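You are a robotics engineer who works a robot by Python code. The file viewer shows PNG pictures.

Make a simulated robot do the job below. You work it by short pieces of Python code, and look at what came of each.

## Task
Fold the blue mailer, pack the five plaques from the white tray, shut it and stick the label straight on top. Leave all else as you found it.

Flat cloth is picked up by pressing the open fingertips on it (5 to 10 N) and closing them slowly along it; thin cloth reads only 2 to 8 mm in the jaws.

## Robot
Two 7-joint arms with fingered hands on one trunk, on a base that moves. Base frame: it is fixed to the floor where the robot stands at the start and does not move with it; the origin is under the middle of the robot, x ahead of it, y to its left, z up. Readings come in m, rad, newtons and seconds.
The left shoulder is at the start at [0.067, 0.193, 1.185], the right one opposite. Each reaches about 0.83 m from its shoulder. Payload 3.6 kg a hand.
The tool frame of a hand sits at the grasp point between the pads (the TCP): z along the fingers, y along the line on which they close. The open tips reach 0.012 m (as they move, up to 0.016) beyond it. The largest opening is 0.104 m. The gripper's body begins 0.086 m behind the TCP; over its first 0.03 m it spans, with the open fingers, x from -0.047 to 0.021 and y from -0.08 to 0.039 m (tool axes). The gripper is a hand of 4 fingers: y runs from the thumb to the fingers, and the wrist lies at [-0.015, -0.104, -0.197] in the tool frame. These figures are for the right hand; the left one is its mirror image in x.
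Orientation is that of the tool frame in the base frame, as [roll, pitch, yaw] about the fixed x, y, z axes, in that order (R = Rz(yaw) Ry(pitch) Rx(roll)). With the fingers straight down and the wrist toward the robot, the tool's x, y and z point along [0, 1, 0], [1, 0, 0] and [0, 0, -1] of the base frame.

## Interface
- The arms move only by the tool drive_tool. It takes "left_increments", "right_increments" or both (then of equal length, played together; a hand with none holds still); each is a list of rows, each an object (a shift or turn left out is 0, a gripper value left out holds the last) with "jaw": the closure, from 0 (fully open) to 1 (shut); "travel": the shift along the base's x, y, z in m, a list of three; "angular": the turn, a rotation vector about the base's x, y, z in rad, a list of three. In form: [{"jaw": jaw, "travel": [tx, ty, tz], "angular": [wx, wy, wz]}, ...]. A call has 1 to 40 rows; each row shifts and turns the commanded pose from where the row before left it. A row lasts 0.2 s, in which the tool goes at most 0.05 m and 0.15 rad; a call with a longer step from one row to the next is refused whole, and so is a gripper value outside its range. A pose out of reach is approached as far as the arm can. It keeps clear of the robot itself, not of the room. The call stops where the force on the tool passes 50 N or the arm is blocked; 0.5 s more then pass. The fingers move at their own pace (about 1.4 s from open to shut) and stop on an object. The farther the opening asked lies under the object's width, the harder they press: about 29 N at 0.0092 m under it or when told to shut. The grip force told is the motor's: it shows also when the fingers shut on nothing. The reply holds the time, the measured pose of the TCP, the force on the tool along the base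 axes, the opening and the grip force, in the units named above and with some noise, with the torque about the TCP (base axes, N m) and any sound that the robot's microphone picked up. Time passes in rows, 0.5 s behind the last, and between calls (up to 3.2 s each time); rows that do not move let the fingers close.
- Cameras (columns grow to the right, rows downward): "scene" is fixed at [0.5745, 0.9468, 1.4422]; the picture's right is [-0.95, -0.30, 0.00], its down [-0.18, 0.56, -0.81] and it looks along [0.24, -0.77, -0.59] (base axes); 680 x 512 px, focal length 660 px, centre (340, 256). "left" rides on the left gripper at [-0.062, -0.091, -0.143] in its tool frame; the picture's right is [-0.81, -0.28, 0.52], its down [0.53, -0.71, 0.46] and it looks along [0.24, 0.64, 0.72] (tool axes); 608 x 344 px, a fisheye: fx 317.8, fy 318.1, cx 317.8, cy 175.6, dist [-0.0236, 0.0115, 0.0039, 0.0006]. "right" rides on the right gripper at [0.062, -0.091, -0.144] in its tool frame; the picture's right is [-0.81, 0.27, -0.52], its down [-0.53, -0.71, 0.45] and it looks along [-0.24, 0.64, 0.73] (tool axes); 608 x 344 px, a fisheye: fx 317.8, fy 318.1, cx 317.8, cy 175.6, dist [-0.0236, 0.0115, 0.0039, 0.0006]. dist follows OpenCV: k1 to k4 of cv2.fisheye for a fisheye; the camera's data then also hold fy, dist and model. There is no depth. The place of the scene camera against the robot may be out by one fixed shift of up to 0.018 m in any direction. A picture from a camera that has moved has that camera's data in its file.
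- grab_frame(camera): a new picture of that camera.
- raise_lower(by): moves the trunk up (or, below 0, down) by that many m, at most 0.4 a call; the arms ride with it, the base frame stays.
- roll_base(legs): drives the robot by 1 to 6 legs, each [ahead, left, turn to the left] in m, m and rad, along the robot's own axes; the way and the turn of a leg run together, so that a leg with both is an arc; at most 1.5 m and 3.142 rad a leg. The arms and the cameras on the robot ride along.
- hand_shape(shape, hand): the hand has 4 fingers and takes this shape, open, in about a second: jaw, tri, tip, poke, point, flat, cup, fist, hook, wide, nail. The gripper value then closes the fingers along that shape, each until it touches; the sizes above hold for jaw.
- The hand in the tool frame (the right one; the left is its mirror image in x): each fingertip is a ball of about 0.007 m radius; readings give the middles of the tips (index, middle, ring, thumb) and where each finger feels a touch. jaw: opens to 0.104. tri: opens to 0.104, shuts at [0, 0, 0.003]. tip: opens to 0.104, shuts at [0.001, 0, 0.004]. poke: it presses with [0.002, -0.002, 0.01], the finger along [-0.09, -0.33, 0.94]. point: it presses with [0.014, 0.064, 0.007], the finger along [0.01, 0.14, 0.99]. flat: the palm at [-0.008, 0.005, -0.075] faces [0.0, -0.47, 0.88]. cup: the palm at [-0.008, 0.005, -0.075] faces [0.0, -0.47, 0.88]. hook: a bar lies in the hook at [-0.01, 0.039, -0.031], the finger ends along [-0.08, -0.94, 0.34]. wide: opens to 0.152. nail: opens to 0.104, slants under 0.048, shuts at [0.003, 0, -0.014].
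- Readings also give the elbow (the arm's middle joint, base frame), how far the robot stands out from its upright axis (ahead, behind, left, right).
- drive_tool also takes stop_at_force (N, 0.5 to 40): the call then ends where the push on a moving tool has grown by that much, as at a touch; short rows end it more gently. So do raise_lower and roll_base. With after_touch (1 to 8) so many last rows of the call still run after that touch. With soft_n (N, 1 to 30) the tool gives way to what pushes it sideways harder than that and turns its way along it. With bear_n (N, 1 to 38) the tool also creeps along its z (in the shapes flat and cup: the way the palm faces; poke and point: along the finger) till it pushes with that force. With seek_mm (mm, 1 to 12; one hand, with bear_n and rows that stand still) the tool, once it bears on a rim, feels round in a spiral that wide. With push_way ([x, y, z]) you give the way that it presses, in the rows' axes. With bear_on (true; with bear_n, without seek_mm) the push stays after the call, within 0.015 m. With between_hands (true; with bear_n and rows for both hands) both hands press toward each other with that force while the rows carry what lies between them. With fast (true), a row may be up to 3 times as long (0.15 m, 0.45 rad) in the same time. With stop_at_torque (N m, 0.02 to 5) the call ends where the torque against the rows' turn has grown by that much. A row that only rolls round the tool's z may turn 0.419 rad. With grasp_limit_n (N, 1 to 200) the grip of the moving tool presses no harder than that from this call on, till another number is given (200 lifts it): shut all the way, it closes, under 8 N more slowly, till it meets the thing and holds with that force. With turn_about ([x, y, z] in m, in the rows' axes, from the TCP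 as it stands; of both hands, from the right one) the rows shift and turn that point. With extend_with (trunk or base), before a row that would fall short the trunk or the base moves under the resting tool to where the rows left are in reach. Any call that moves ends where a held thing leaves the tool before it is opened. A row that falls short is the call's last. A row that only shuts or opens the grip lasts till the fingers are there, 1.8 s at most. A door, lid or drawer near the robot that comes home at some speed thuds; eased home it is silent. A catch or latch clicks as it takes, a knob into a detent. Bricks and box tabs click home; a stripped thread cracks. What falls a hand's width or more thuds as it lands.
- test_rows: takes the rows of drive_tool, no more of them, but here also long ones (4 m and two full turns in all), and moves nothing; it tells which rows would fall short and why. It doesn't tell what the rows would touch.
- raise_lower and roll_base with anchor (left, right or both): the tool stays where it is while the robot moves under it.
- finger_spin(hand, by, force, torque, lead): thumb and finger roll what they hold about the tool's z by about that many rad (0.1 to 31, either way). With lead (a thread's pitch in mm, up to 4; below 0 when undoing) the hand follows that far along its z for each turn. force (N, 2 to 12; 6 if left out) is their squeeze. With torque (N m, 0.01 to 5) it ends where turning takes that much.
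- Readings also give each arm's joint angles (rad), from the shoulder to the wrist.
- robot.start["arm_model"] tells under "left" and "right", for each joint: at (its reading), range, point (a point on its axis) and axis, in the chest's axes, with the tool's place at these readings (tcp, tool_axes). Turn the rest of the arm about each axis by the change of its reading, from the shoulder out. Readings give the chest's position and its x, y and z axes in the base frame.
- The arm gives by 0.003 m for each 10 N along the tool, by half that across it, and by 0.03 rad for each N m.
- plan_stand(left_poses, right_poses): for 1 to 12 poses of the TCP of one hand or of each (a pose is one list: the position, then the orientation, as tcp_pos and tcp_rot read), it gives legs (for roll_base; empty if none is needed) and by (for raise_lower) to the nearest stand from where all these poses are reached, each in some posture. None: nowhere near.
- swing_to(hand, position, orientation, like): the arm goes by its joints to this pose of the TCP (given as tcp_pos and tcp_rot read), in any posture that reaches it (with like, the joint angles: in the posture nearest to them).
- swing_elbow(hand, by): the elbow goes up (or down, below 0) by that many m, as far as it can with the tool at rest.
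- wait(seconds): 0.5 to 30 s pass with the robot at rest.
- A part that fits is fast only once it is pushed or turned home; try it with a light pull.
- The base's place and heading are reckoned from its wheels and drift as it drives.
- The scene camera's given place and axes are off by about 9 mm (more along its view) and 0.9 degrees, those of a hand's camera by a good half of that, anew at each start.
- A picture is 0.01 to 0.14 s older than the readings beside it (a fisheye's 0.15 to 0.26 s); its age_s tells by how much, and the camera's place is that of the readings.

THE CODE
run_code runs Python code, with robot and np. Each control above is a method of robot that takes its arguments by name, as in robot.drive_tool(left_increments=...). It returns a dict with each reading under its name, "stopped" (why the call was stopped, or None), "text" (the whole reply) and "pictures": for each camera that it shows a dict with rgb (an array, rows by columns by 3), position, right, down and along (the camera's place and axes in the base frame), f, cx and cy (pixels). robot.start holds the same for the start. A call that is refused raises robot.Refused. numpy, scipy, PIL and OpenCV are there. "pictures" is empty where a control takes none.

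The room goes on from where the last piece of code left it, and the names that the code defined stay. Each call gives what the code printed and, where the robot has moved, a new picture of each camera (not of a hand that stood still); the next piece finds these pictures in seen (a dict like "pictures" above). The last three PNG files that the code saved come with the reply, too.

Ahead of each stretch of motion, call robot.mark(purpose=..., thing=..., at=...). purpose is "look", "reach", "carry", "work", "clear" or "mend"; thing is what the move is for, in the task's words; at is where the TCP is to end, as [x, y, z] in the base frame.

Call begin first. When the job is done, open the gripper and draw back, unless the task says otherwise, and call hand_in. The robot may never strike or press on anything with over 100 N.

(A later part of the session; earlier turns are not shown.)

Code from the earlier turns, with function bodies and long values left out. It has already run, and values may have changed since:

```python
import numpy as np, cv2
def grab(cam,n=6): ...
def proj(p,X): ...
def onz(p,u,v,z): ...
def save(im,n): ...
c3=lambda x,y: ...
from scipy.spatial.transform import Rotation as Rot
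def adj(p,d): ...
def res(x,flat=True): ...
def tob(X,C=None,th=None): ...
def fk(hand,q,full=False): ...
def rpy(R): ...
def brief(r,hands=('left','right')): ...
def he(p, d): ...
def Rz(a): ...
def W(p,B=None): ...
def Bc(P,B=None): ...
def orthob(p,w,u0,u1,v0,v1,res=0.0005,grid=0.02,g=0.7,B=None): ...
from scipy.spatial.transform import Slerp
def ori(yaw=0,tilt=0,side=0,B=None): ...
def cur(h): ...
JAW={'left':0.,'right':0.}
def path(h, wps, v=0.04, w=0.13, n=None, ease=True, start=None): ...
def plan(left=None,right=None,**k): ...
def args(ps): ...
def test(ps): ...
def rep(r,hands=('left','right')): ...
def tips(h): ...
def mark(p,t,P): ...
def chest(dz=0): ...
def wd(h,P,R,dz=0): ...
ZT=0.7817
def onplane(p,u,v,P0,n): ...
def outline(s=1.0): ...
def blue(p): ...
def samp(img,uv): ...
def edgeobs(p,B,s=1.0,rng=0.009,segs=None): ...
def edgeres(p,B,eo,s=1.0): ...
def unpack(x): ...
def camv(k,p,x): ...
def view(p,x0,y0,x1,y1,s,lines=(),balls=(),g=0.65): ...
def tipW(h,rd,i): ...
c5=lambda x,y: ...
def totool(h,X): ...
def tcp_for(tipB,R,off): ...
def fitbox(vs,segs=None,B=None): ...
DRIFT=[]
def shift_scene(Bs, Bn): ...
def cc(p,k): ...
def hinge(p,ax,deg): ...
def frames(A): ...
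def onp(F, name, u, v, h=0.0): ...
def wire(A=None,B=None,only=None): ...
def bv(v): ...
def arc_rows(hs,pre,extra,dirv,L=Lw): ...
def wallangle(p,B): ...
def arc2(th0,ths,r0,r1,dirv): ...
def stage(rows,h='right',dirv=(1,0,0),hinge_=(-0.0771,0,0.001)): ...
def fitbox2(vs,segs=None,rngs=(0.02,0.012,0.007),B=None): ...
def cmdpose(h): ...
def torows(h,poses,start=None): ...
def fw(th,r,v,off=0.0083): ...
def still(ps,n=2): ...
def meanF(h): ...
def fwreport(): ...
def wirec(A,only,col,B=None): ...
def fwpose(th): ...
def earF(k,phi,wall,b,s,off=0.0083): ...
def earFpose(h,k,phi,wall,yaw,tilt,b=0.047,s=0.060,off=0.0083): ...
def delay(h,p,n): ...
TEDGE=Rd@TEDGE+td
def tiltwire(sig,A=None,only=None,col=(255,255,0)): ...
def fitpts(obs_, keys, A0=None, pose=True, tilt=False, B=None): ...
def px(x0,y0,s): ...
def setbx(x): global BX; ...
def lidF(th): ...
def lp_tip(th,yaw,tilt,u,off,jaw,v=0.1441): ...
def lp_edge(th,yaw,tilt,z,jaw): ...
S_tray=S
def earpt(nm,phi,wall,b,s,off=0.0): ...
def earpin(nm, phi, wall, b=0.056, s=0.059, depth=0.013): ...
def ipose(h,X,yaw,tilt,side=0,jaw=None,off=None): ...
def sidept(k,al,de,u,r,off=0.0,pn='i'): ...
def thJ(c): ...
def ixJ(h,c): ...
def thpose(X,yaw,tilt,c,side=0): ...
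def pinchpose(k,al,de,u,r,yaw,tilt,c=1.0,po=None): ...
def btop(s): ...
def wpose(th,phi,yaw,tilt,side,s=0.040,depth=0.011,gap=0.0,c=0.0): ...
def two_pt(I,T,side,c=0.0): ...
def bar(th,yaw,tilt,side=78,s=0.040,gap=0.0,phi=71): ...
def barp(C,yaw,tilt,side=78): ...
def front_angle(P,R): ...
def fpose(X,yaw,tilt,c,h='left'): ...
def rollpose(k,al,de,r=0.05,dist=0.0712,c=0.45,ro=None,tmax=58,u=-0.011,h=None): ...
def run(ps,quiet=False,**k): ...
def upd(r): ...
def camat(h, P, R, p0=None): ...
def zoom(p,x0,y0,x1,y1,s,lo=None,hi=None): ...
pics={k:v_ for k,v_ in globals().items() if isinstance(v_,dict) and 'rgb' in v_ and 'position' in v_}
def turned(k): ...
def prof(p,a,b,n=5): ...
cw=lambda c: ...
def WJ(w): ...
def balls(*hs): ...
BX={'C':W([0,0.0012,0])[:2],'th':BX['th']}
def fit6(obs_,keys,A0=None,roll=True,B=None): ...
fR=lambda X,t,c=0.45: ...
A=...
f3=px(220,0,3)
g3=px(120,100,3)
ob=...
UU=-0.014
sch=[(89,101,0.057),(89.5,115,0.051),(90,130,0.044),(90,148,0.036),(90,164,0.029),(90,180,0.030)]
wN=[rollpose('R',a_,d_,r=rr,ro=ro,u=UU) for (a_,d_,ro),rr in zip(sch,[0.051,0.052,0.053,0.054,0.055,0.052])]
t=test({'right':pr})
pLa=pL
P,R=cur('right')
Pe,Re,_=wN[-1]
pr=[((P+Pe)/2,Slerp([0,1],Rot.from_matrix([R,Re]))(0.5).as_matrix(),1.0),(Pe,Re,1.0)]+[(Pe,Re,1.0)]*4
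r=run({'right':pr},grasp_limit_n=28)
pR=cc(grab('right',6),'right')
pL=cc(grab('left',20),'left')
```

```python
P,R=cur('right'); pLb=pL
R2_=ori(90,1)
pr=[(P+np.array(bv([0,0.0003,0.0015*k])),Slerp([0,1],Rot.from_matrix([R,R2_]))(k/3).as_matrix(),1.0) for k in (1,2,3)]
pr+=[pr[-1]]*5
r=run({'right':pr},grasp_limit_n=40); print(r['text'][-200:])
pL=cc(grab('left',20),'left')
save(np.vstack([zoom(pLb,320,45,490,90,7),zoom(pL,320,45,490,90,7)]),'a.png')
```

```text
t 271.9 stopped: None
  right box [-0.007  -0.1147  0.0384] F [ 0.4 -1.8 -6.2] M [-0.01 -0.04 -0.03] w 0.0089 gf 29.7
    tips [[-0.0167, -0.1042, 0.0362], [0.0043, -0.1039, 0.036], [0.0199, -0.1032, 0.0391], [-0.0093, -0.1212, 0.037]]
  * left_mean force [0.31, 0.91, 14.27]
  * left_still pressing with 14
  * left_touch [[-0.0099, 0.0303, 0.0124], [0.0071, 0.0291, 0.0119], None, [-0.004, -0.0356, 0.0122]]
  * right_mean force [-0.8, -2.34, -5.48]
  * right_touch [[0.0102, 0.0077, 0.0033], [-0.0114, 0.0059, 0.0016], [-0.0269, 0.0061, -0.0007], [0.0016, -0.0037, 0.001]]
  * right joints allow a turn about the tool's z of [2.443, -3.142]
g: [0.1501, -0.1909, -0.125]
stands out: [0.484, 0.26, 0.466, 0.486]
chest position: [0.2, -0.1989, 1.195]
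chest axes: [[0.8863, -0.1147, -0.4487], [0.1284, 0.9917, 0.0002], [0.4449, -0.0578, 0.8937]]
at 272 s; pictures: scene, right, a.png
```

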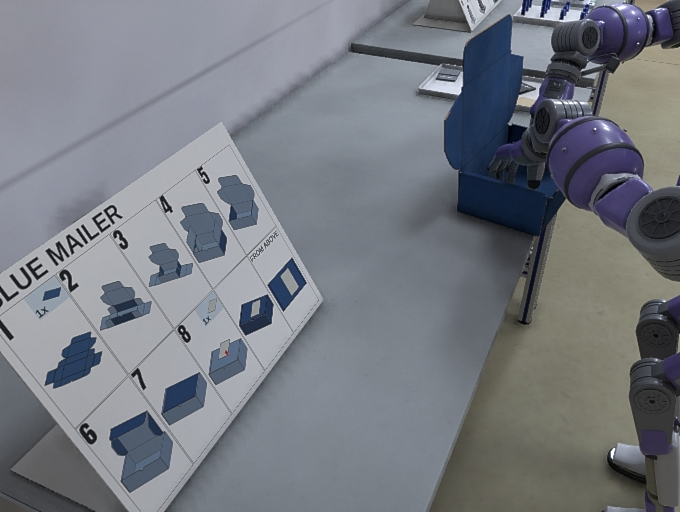

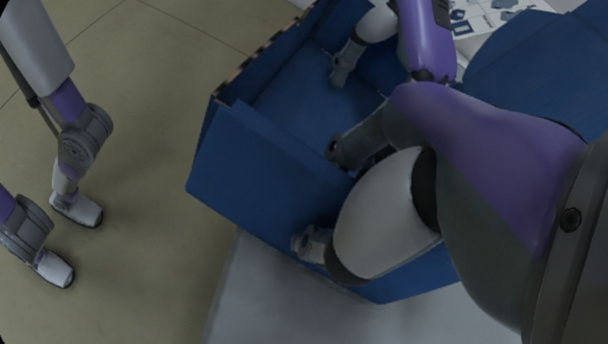

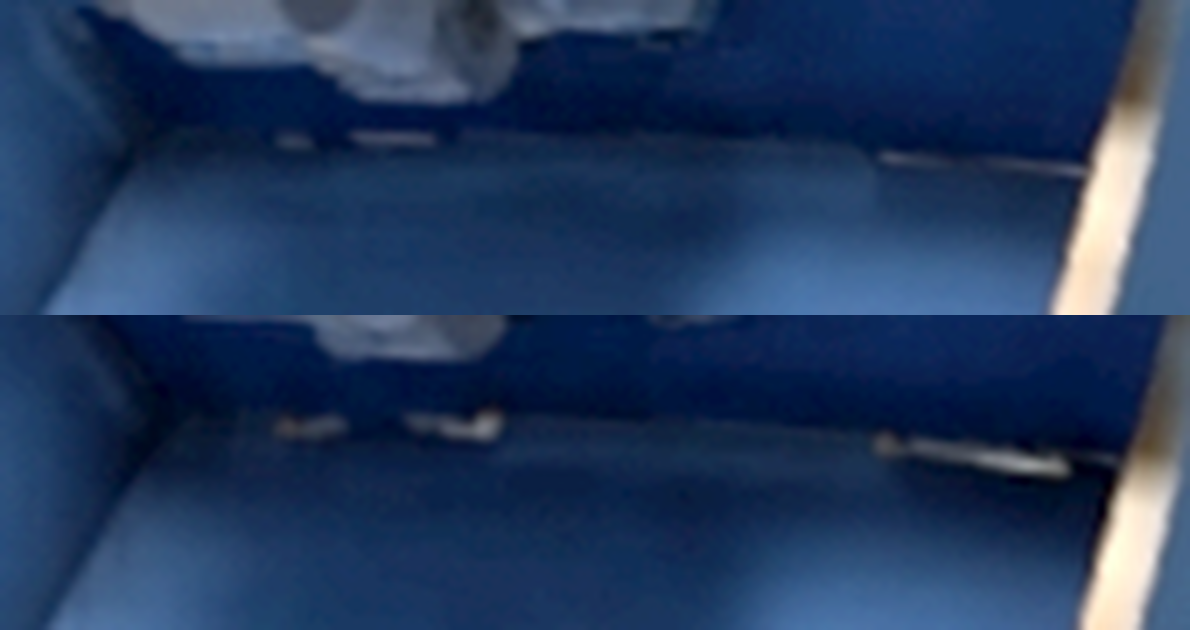

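```python
P,R=cmdpose('right'); pLc=pL
tg=cur('right')[0].copy(); tg[2]=ZT+0.013; R2_=ori(90,-5)
mark('work','blue mailer: right tabs',tg)
pr=path('right',[(tg,R2_,1.0)],n=8,start=(P,R)); pr+=[pr[-1]]*4
r=run({'right':pr},stop_at_force=36); print(r['text'][-200:])
pL=cc(grab('left',24),'left'); pR=cc(grab('right',8),'right')
save(np.vstack([zoom(pLc,320,45,490,90,7),zoom(pL,320,45,490,90,7)]),'a.png')
save(view(pR,150,60,400,320,4,g=0.55),'b.png')
```

```text
t 274.8 stopped: None
  right box [-0.0079 -0.1121  0.0273] F [-1.  -5.6 25.4] M [0.04 0.02 0.02] w 0.0093 gf 29.0
    tips [[-0.0158, -0.1034, 0.0236], [0.003, -0.1035, 0.0265], [0.0193, -0.1024, 0.029], [-0.0093, -0.1211, 0.0268]]
  * left_mean force [1.11, -0.69, 12.73]
  * left_still pressing with 14
  * left_touch [[-0.0101, 0.0296, 0.0122], [0.0076, 0.0275, 0.0116], None, [-0.0047, -0.0268, 0.0105]]
  * right_mean force [-2.36, -4.01, 26.48]
  * right_touch [[0.0084, 0.005, 0.003], [-0.011, 0.0054, 0.0019], [-0.0269, 0.006, -0.0001], [0.0011, -0.0051, 0.0013]]
  * right joints allow a turn about the tool's z of [2.618, -3.142]
 [0.1501, -0.1909, -0.125]
stands out: [0.483, 0.26, 0.465, 0.473]
chest position: [0.1995, -0.199, 1.1947]
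chest axes: [[0.887, -0.1147, -0.4472], [0.1284, 0.9917, 0.0003], [0.4435, -0.0577, 0.8944]]
at 275 s; pictures: scene, right, left, a.png, b.png
```

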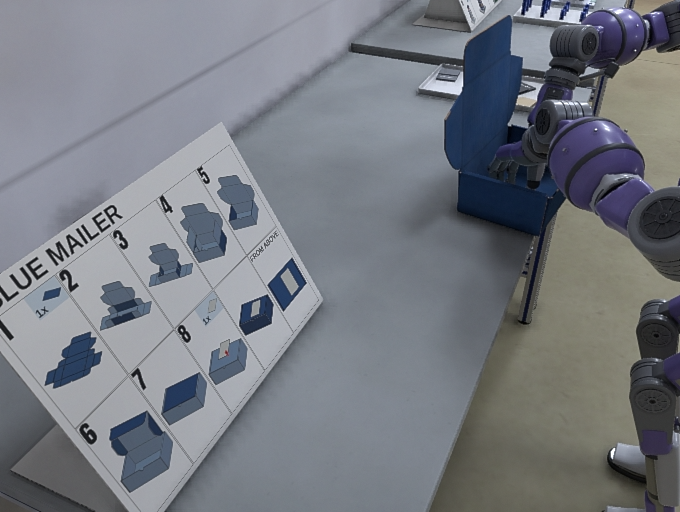

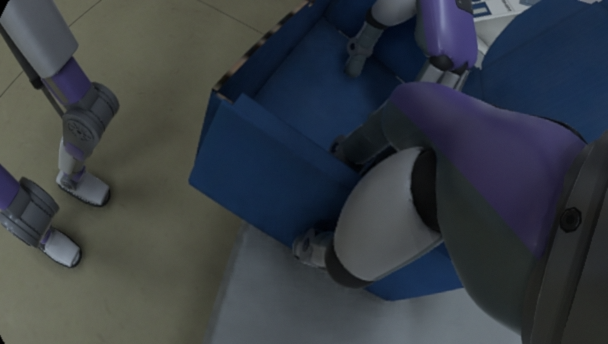

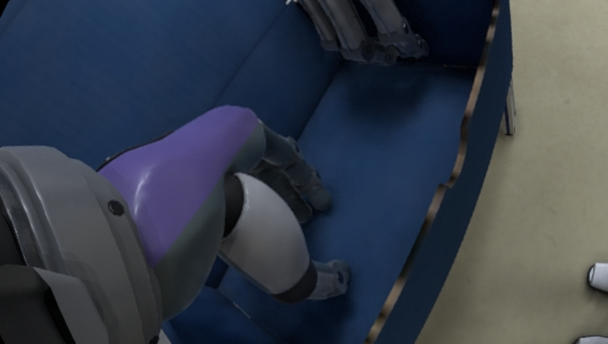

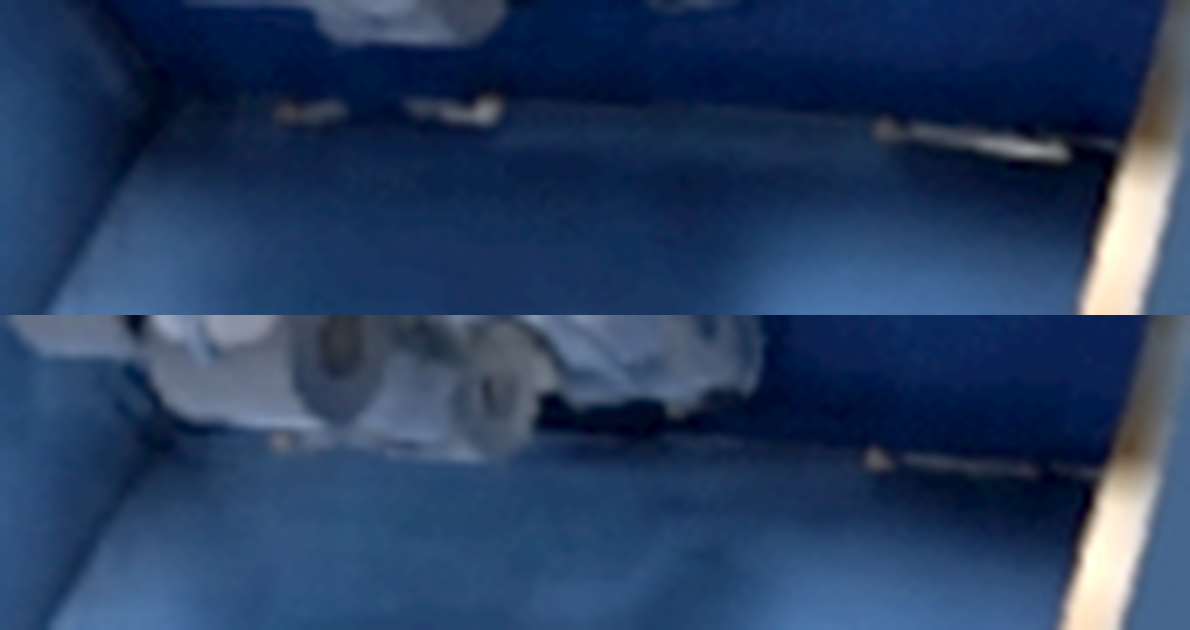

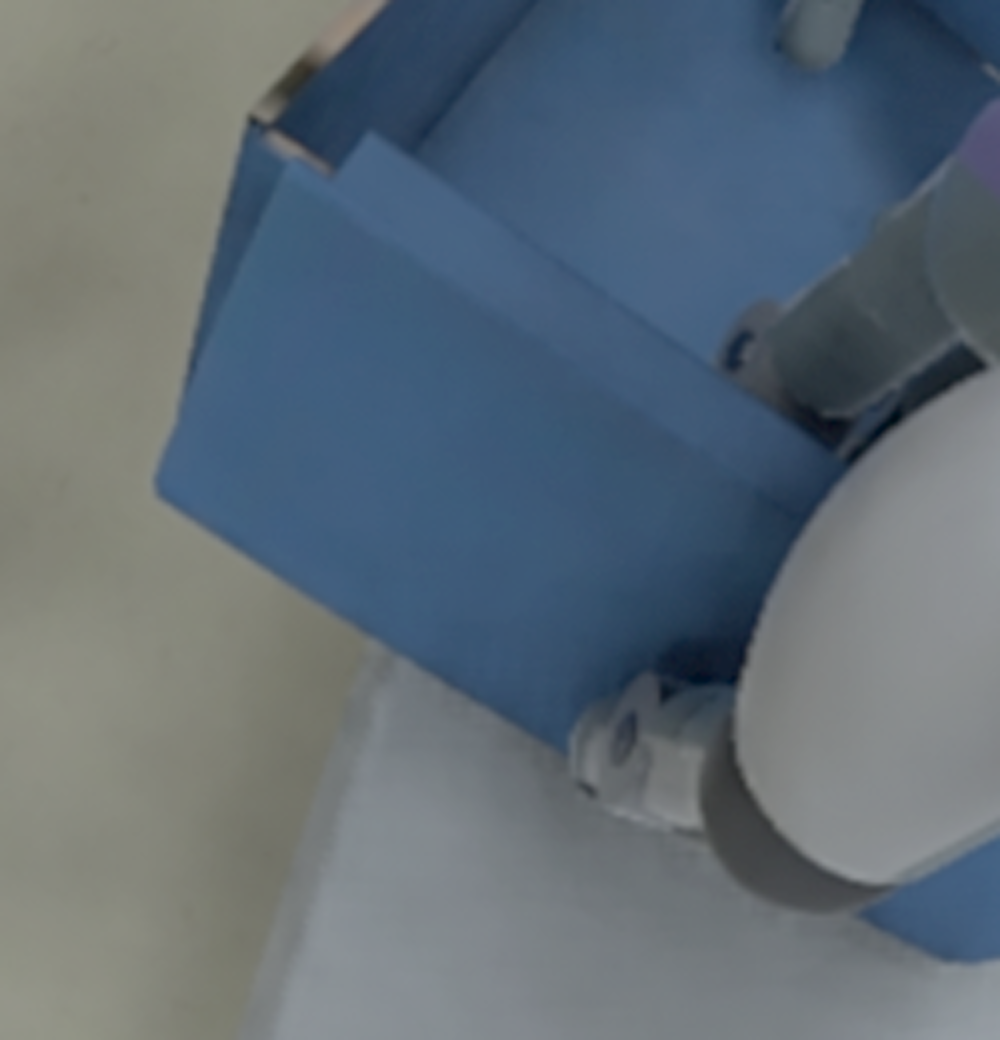

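```python
pL=cc(grab('left',40),'left')
def z2(p,x0,y0,x1,y1,sx,sy,hi=None):
    a=p['rgb'][y0:y1,x0:x1].astype(np.float32); hi=hi or np.percentile(a,97)
    a=np.clip(a/hi,0,1)**0.8*255
    return cv2.resize(a.astype(np.uint8),None,fx=sx,fy=sy,interpolation=cv2.INTER_LANCZOS4)
save(np.vstack([z2(p,415,y-9,480,y+9,18,16,hi=75) for p,y in((pLa,82),(pLb,67),(pLc,63),(pL,65))]),'a.png')
for p in (pLa,pLb,pLc,pL): print(Bc(p['position']), proj(p,W([[-0.026,-0.1106,0.0016],[-0.026,-0.115,0.0016]])).round(2).tolist())
```

```text
[-0.1197  0.0572  0.1678] [[442.62, 60.71], [444.01, 56.88]]
[-0.1192  0.0546  0.1688] [[441.16, 62.8], [442.56, 58.92]]
[-0.1202  0.0554  0.1702] [[441.48, 63.43], [442.88, 59.57]]
[-0.1198  0.0543  0.1692] [[442.71, 63.93], [444.12, 60.04]]
at 275 s; pictures: a.png
```

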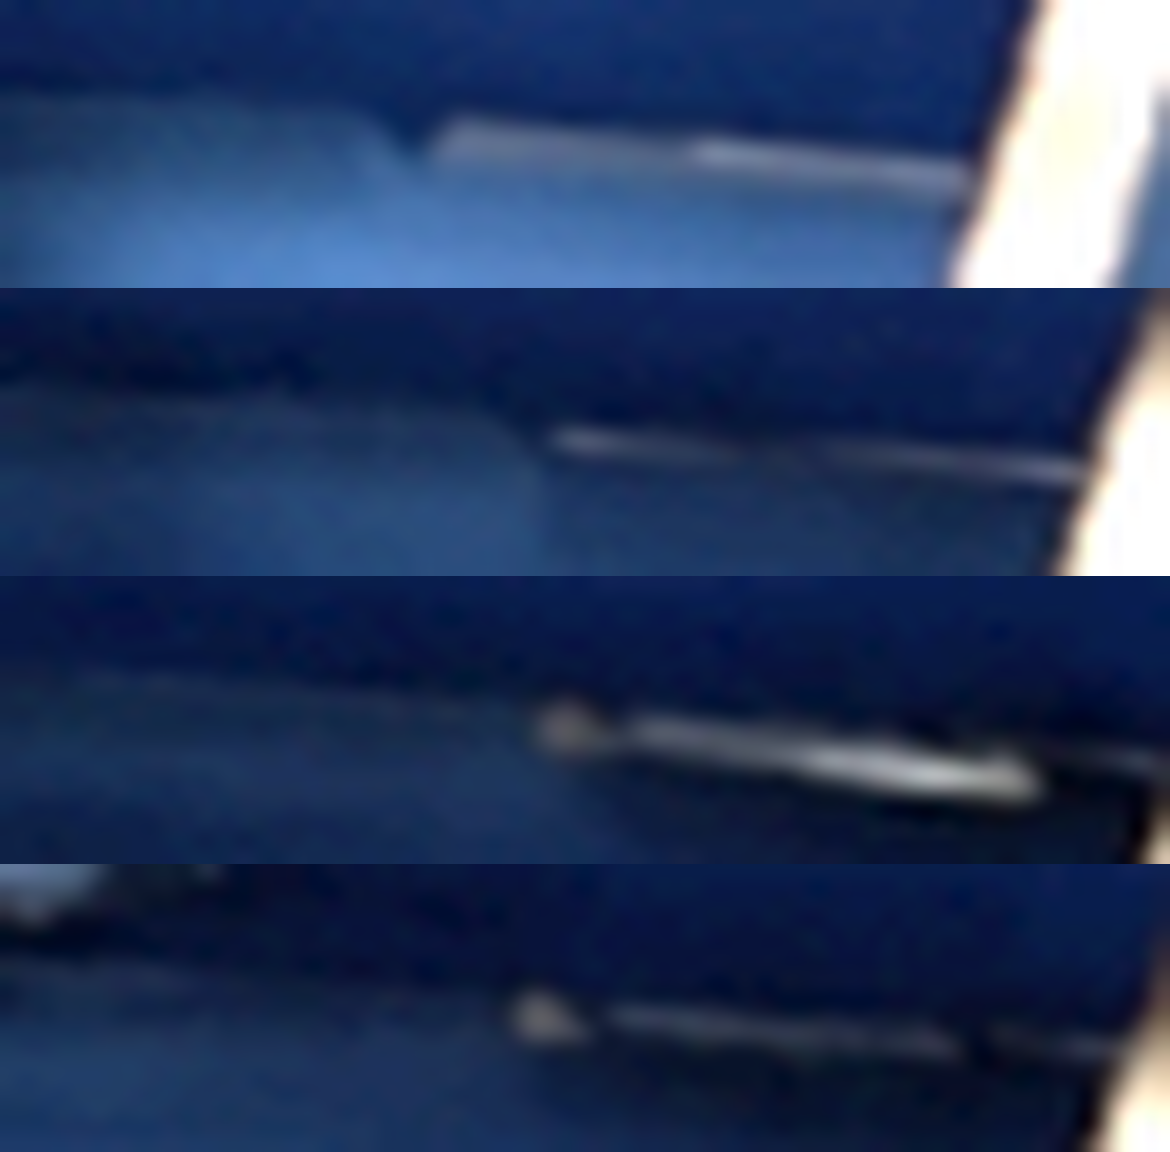

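```python
Pc,Rc=cmdpose('right'); P,R=cur('right'); pLd=pL
mark('clear','blue mailer: right wall',P+[0,0,0.006])
P=P+np.array(bv([0,-0.002,0]))
pr=[(Pc,Rc,cw(0.95)),((Pc+P)/2,R,cw(0.9)),(P,R,cw(0.84)),(P+[0,0,0.004],R,cw(0.76)),(P+[0,0,0.012],R,cw(0.7))]
r=run(still({'right':pr},1)); print(r['text'][-150:])
pL=cc(grab('left',30),'left'); pR=cc(grab('right',8),'right')
save(np.vstack([z2(p,345,45,485,80,8,10,hi=75) for p in(pLc,pLd,pL)]),'a.png')
save(view(pR,150,60,400,320,4,g=0.55),'b.png')
```

```text
t 278.1 stopped: None
  right box [-0.008  -0.1177  0.0321] F [-0.1 -0.7 -0.2] M [-0.03 -0.02 -0.02] w 0.0325 gf 0.0
    tips [[-0.0135, -0.0945, 0.0275], [0.0035, -0.095, 0.0265], [0.0191, -0.094, 0.0304], [-0.0087, -0.1407, 0.0306]]
  * left_still pressing with 14
  * left_touch [[-0.0101, 0.0301, 0.0113], [0.0071, 0.0283, 0.0119], None, [-0.004, -0.0279, 0.0106]]
  * right joints allow a turn about the tool's z of [2.443, -3.142]
 0.465, 0.477]
chest position: [0.2003, -0.1988, 1.1959]
chest axes: [[0.8863, -0.1147, -0.4486], [0.1285, 0.9917, 0.0002], [0.4449, -0.0578, 0.8937]]
at 278 s; pictures: scene, right, a.png, b.png
```

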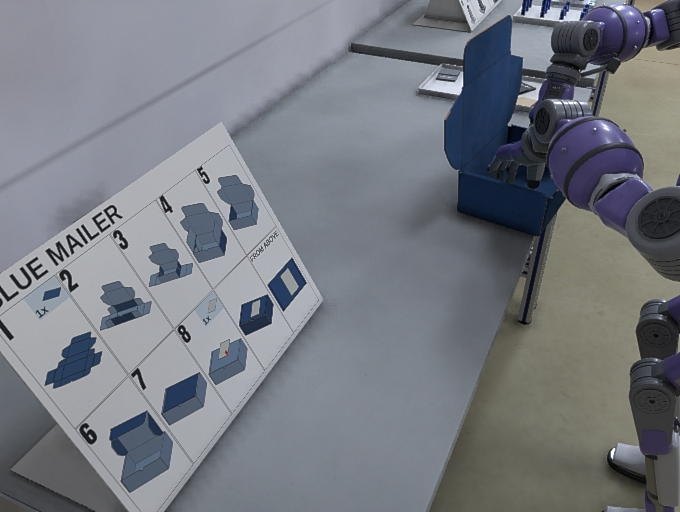

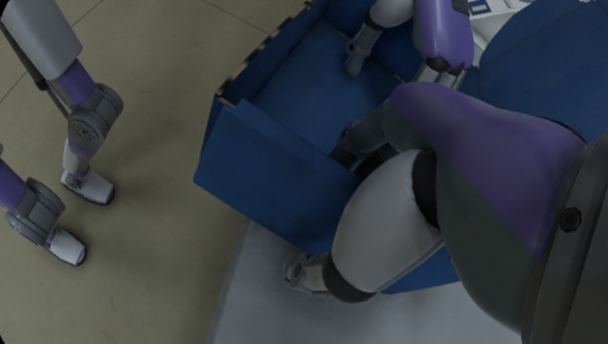

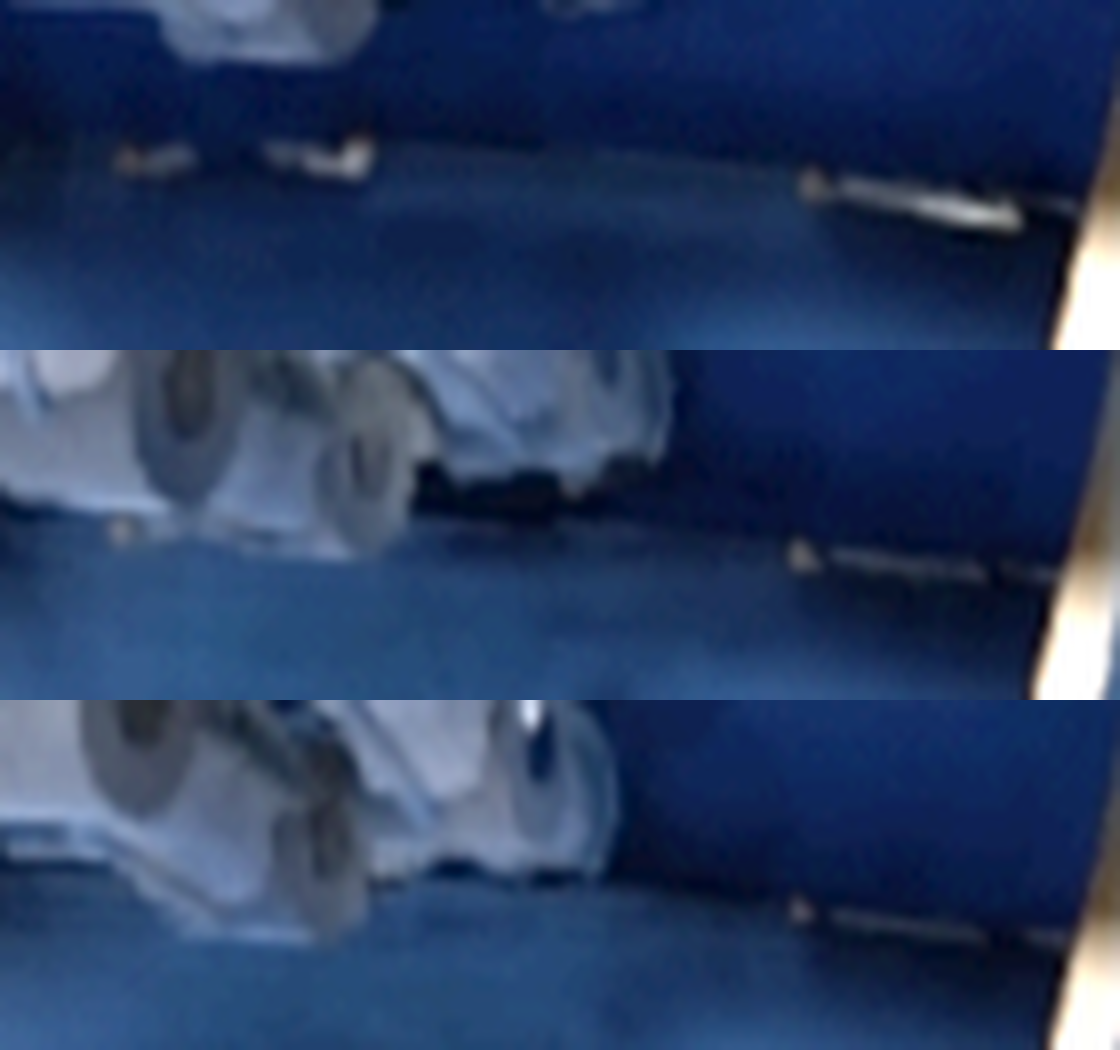

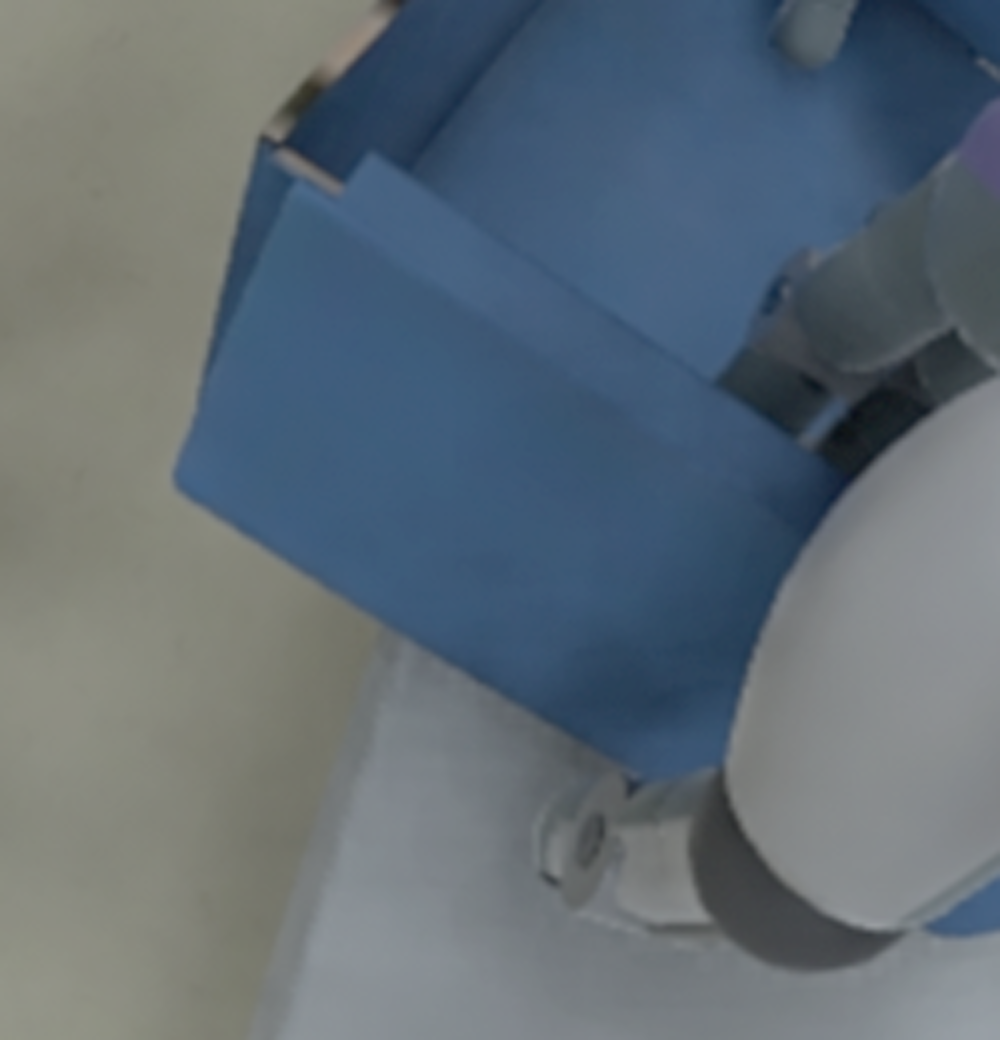

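```python
P,R=cur('right'); Rt=ori(90,-2)
Pt=W([0.003,-0.1115-0.0280,0.1005])
pr=path('right',[(P+[0,0,0.035],R,cw(0.66)),(W([-0.002,-0.124,0.101]),Rt,cw(0.6)),(Pt,Rt,cw(0.6))],v=0.02)
mark('work','blue mailer: right tabs',Pt-[0,0,0.008])
r=run({'right':pr},quiet=True); print(tips('right'))
P,R=cur('right')
pr=[(P-[0,0,0.0025*k],R,cw(0.6)) for k in range(1,8)]
r=run(still({'right':pr},2),stop_at_force=20); print(r['text'][-150:])
pLe=pL; pL=cc(grab('left',30),'left'); pR=cc(grab('right',8),'right')
save(np.vstack([z2(p,345,45,485,80,8,10,hi=75) for p in(pLe,pL)]),'a.png')
save(view(pR,200,100,450,344,4,g=0.55),'b.png')
```

```text
[[-0.0029 -0.1107  0.0961]
 [ 0.0136 -0.1098  0.0954]
 [ 0.0302 -0.1098  0.1002]
 [ 0.0032 -0.1665  0.0983]]
  SOUND>> heard: click, click
t 282.2 stopped: None
  right box [ 0.0039 -0.1367  0.0915] F [ 0.  -2.4 18.6] M [ 0.41  0.13 -0.04] w 0.0399 gf 0.1
    tips [[-0.002, -0.1117, 0.0868], [0.0153, -0.1089, 0.0863], [0.0312, -0.1089, 0.0916], [0.0041, -0.1656, 0.0886]]
  * left_mean force [2.15, -1.58, 14.85]
  * left_still pressing with 14
  * left_touch [[-0.0095, 0.03, 0.0114], [0.0076, 0.0286, 0.0115], None, [-0.0041, -0.0283, 0.0119]]
  * right_mean force [-0.66, -1.54, 17.28]
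  * right_touch [[0.0094, 0.0264, 0.0115], [-0.0074, 0.0261, 0.0118], None, None]
  * right joints allow a turn about the tool's z of [1.745, -3.142]
  * heard click, click
t position: [0.1985, -0.1992, 1.1935]
chest axes: [[0.8867, -0.1147, -0.4478], [0.1285, 0.9917, 0.0003], [0.444, -0.0578, 0.8941]]
heard: click, click
at 282 s; pictures: scene, right, a.png, b.png
```

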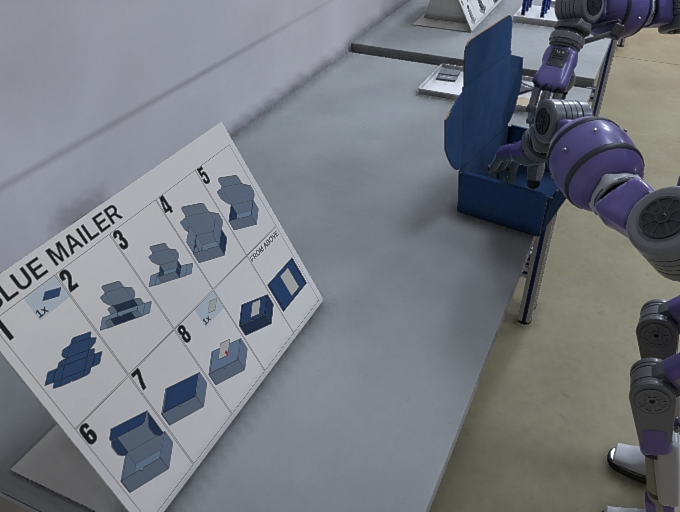

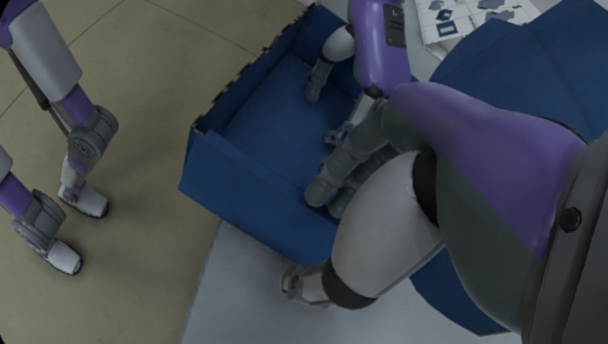

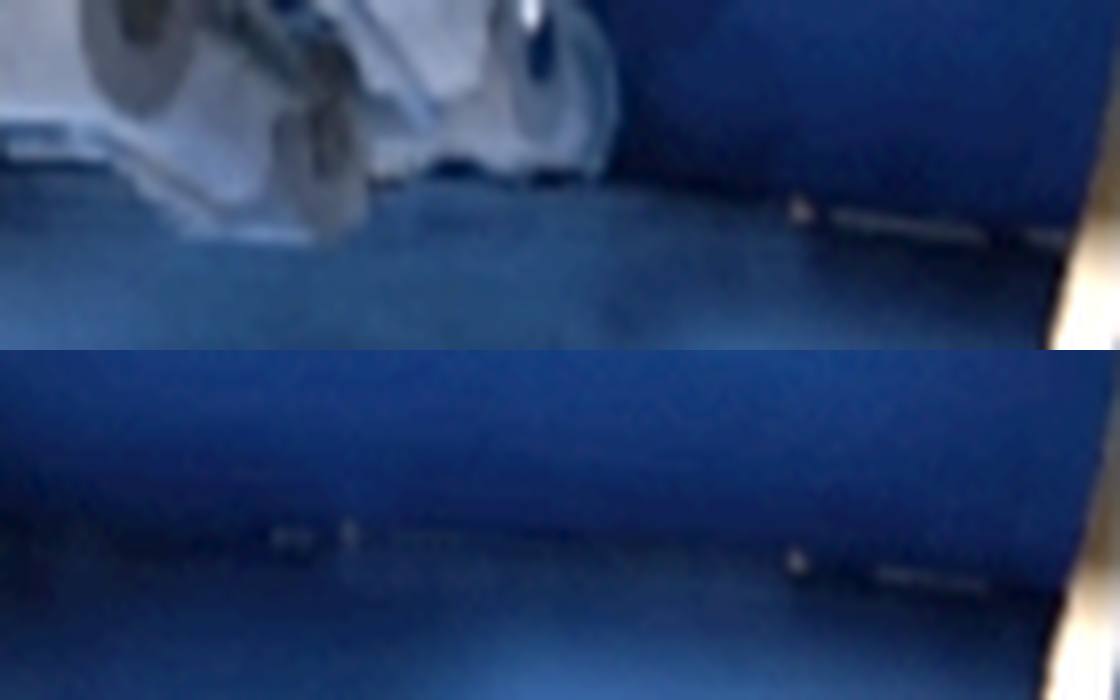

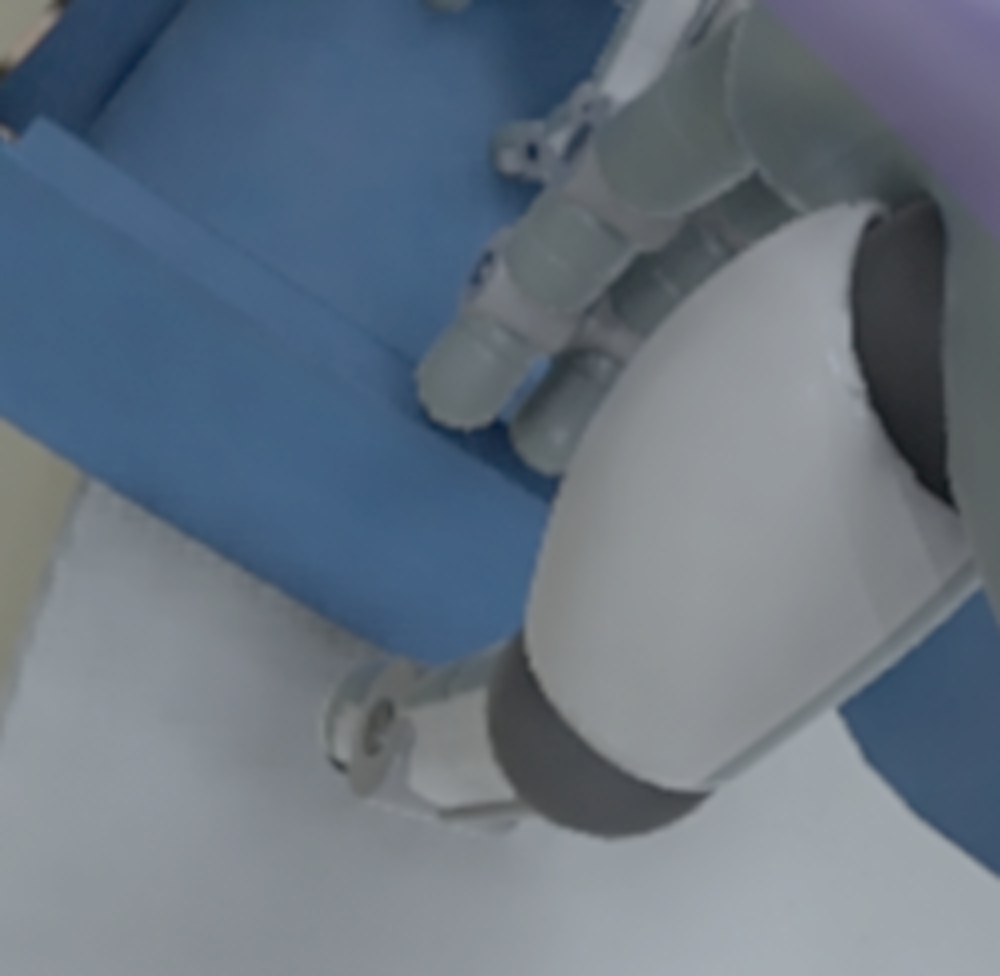

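```python
PL,RL=cmdpose('left'); Rt=ori(-88,-2)
Pt=W([0.002,0.1145+0.0275,0.0995])
wL=[(PL+np.array(bv([0,0.002,0.035])),ori(-47,0),0.57),(W([0.0,0.065,0.098]),ori(-66,0),0.6),(W([0.001,0.11,0.107]),ori(-82,-1),0.6),(Pt,Rt,0.6)]
pl=path('left',wL,v=0.022,start=(PL,RL))
for P,R,j in pl: print(Bc(P+R@thJ(j)).round(3),Bc(P+R@ixJ('left',j)).round(3),Bc(P+R@[0,-0.068,-0.065]).round(3))
PR,RR=cmdpose('right'); pr=path('right',[(PR+[0,0,0.004],RR,None)],n=len(pl),start=(PR,RR))
t=test({'left':pl,'right':pr})
if 'every row' in t:
    mark('reach','blue mailer: left tabs',Pt)
    r=run({'left':pl,'right':pr})
    pL=cc(grab('left',8),'left')
    save(view(pL,200,60,520,344,3,lines=wire(only=['oL','sL']),balls=balls('left'),g=0.55),'a.png')
```

```text
[-0.029  0.064  0.018] [0.013 0.019 0.017] [-0.057  0.089  0.085]
[-0.027  0.067  0.039] [0.01  0.02  0.038] [-0.053  0.094  0.107]
[-0.022  0.073  0.062] [0.008 0.022 0.061] [-0.045  0.103  0.13 ]
[-0.016  0.082  0.085] [0.007 0.029 0.084] [-0.036  0.116  0.153]
[-0.011  0.094  0.097] [0.005 0.04  0.096] [-0.026  0.13   0.165]
[-0.007  0.115  0.103] [0.002 0.059 0.101] [-0.017  0.153  0.17 ]
[-0.003  0.139  0.105] [-0.001  0.082  0.103] [-0.008  0.177  0.173]
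[-0.     0.16   0.102] [-0.002  0.103  0.099] [-0.003  0.197  0.17 ]
[0.001 0.171 0.098] [-0.003  0.114  0.095] [-0.     0.208  0.167]
{'left': 9, 'right': 9} every row is in reach
left fingertips at the last pose, as now bent (base frame): [[0.593, -0.101, 0.873], [0.609, -0.106, 0.873], [0.625, -0.112, 0.875], [0.611, -0.051, 0.876]]
right fingertips at the last pose, as now bent (base frame): [[0.534, -0.321, 0.864], [0.552, -0.323, 0.864], [0.567, -0.327, 0.868], [0.526, -0.375, 0.867]]
t 285.2 stopped: None
  left box [0.0034 0.1425 0.0971] F [-0.  -0.3  0.5] M [-0.01 -0.    0.  ] w 0.0426 gf 0.2
    tips [[-0.002, 0.1142, 0.0915], [0.0152, 0.1149, 0.0927], [0.0319, 0.116, 0.0955], [0.0027, 0.1719, 0.0958]]
  right box [ 0.0042 -0.1363  0.0905] F [ 0.2 -1.4  8. ] M [ 0.2  -0.08  0.02] w 0.0423 gf 0.1
    tips [[-0.0016, -0.1089, 0.0857], [0.0151, -0.1091, 0.0866], [0.0315, -0.1085, 0.0904], [0.0044, -0.1653, 0.0879]]
  * right_touch [[0.0069, 0.0278, 0.0113], [-0.0073, 0.0247, 0.0109], None, None]
  * left joints allow a turn about the tool's z of [2.443, -2.269]
  * right joints allow a turn about the tool's z of [1.745, -3.142]
at 285 s; pictures: scene, left, a.png
```

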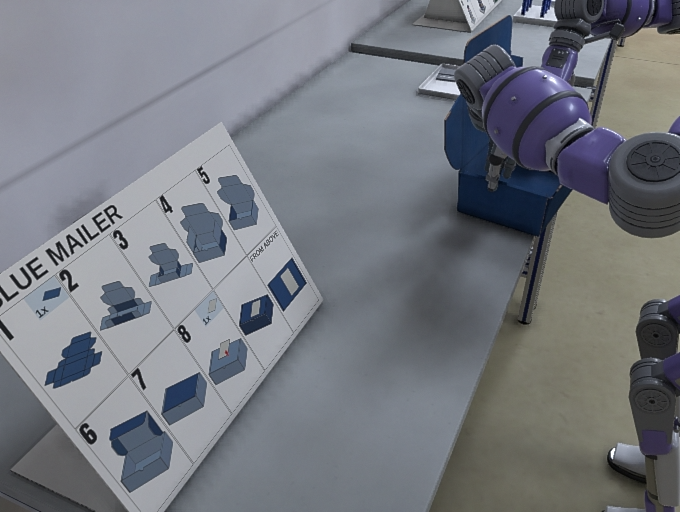

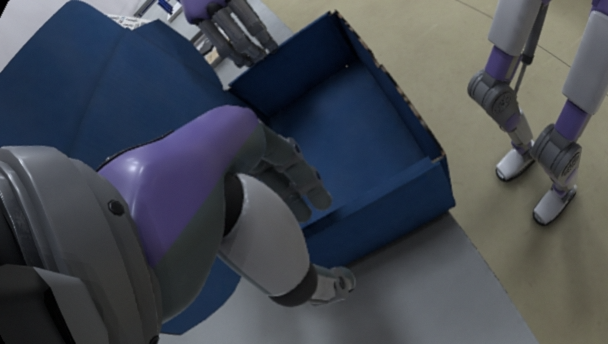

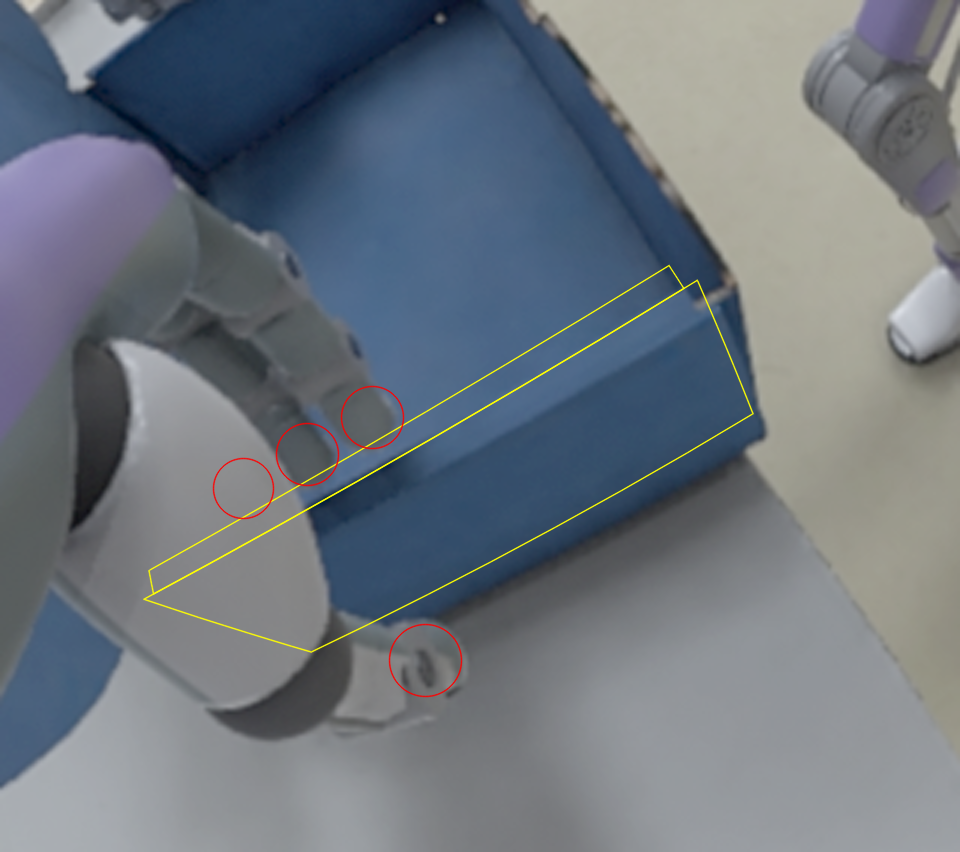

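```python
f3=px(200,60,3)
ob=[(pL,'oL',(-0.0785,0.12),f3(765,436)),(pL,'oL',(-0.0785,0.2005),f3(716,310)),(pL,'sL',(-0.075,0.2075),f3(683,290)),(pL,'base',(0.0765,-0.111),f3(205,175)),(pL,'base',(-0.0765,-0.111),f3(483,3))]
x=fit6(ob,['oL'],roll=False)
for q_ in [(683,290),(520,388),(400,457)]:
    print(Bc(onz(pL,*f3(*q_),ZT+0.0815)))
```

```text
du dv [-0.0029  0.0049] yaw -1.58 roll 0.00 {'oL': 88.7} res [-0.6, -0.7, -0.9, -0.4, 0.6, 0.7, 0.4, 2.5, 1.4, -1.6]
[-0.0742  0.1207  0.0815]
[-0.0328  0.1206  0.0815]
[-0.0013  0.1204  0.0815]
at 285 s; pictures: none, as the robot has not moved
```

```python
P,R=cur('left'); P1=P+np.array(bv([0,0.0068,0.001]))
pl=[((P+P1)/2,R,0.6),(P1,R,0.6)]+[(P1-[0,0,0.0025*k],R,0.6) for k in range(1,7)]
mark('work','blue mailer: left tabs',pl[-1][0])
r=run(still({'left':pl},2),stop_at_force=22)
pL=cc(grab('left',8),'left'); pR=cc(grab('right',16),'right')
save(view(pR,200,0,450,200,4,g=0.5),'a.png')
```

```text
SOUND>> heard: click, click
t 287.6 stopped: stopped in row 9 (left hand): the force on the tool changed by as much as was asked; the commanded pose now lies on the row's line, as far along as the tool got
  left box [0.0051 0.1482 0.0927] F [-1.3 -0.9  3.5] M [-0.13 -0.03 -0.01] w 0.0412 gf 0.1
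    tips [[-0.0003, 0.1186, 0.0867], [0.0168, 0.1218, 0.0887], [0.0336, 0.1217, 0.0919], [0.0044, 0.1776, 0.0906]]
  * left_touch [None, [0.0074, 0.0267, 0.0122], None, None]
  * right_touch [None, [-0.0074, 0.0296, 0.0129], None, None]
  * left joints allow a turn about the tool's z of [2.443, -2.269]
  * heard click, click
  * stopped in row 9 (left hand) the force on the tool changed by as much as was asked; the commanded pose now lies on the row's line, as far along as the tool got
at 288 s; pictures: scene, left, a.png
```

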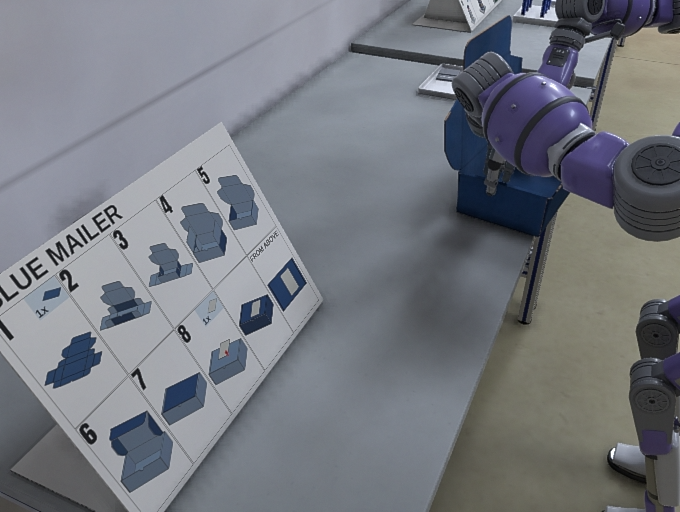

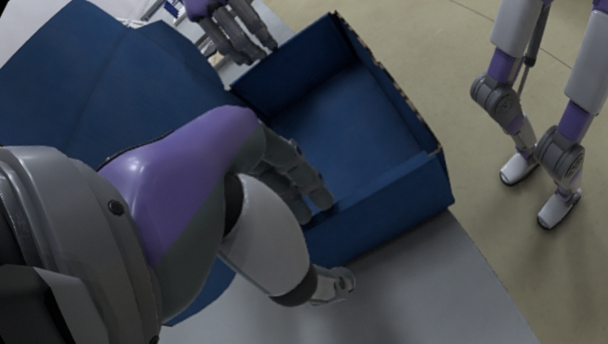

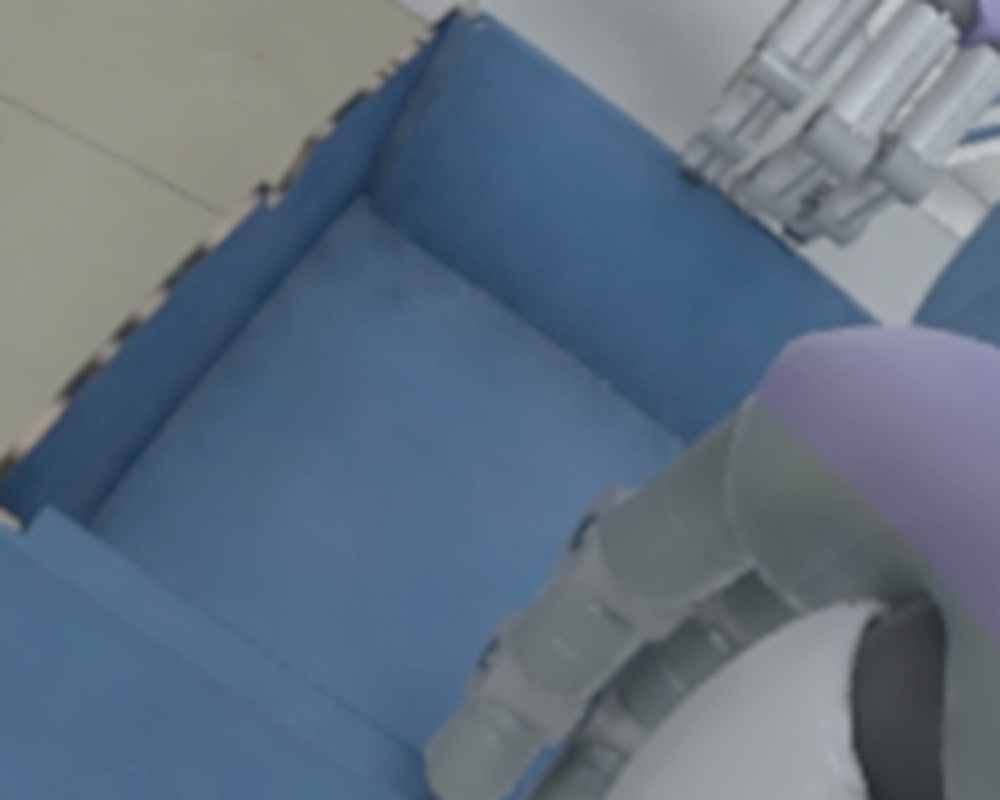

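```python
print(DRIFT, TEDGE)
save(zoom(S_tray,410,55,560,115,8),'a.png')
p=cc(pics['R1'],'right'); save(zoom(p,250,90,430,330,4),'b.png')
p=cc(pics['S1'],'scene'); save(zoom(p,410,55,560,115,8),'c.png')
```

```text
[(array([[ 0.9999, -0.0101,  0.    ],
       [ 0.0101,  0.9999,  0.    ],
       [ 0.    ,  0.    ,  1.    ]]), array([-0.0043, -0.0117,  0.    ])), (array([[ 1.    ,  0.0024,  0.    ],
       [-0.0024,  1.    , -0.    ],
       [-0.    ,  0.    ,  1.    ]]), array([0.0018, 0.0062, 0.    ])), (array([[ 1.   , -0.001,  0.   ],
       [ 0.001,  1.   ,  0.   ],
       [ 0.   ,  0.   ,  1.   ]]), array([ 0.0024, -0.0014,  0.    ])), (array([[ 1.   ,  0.004,  0.   ],
       [-0.004,  1.   , -0.   ],
       [-0.   ,  0.   ,  1.   ]]), array([0.0012, 0.0052, 0.    ]))] [ 0.507  -0.2335  0.7817]
at 288 s; pictures: a.png, b.png, c.png
```

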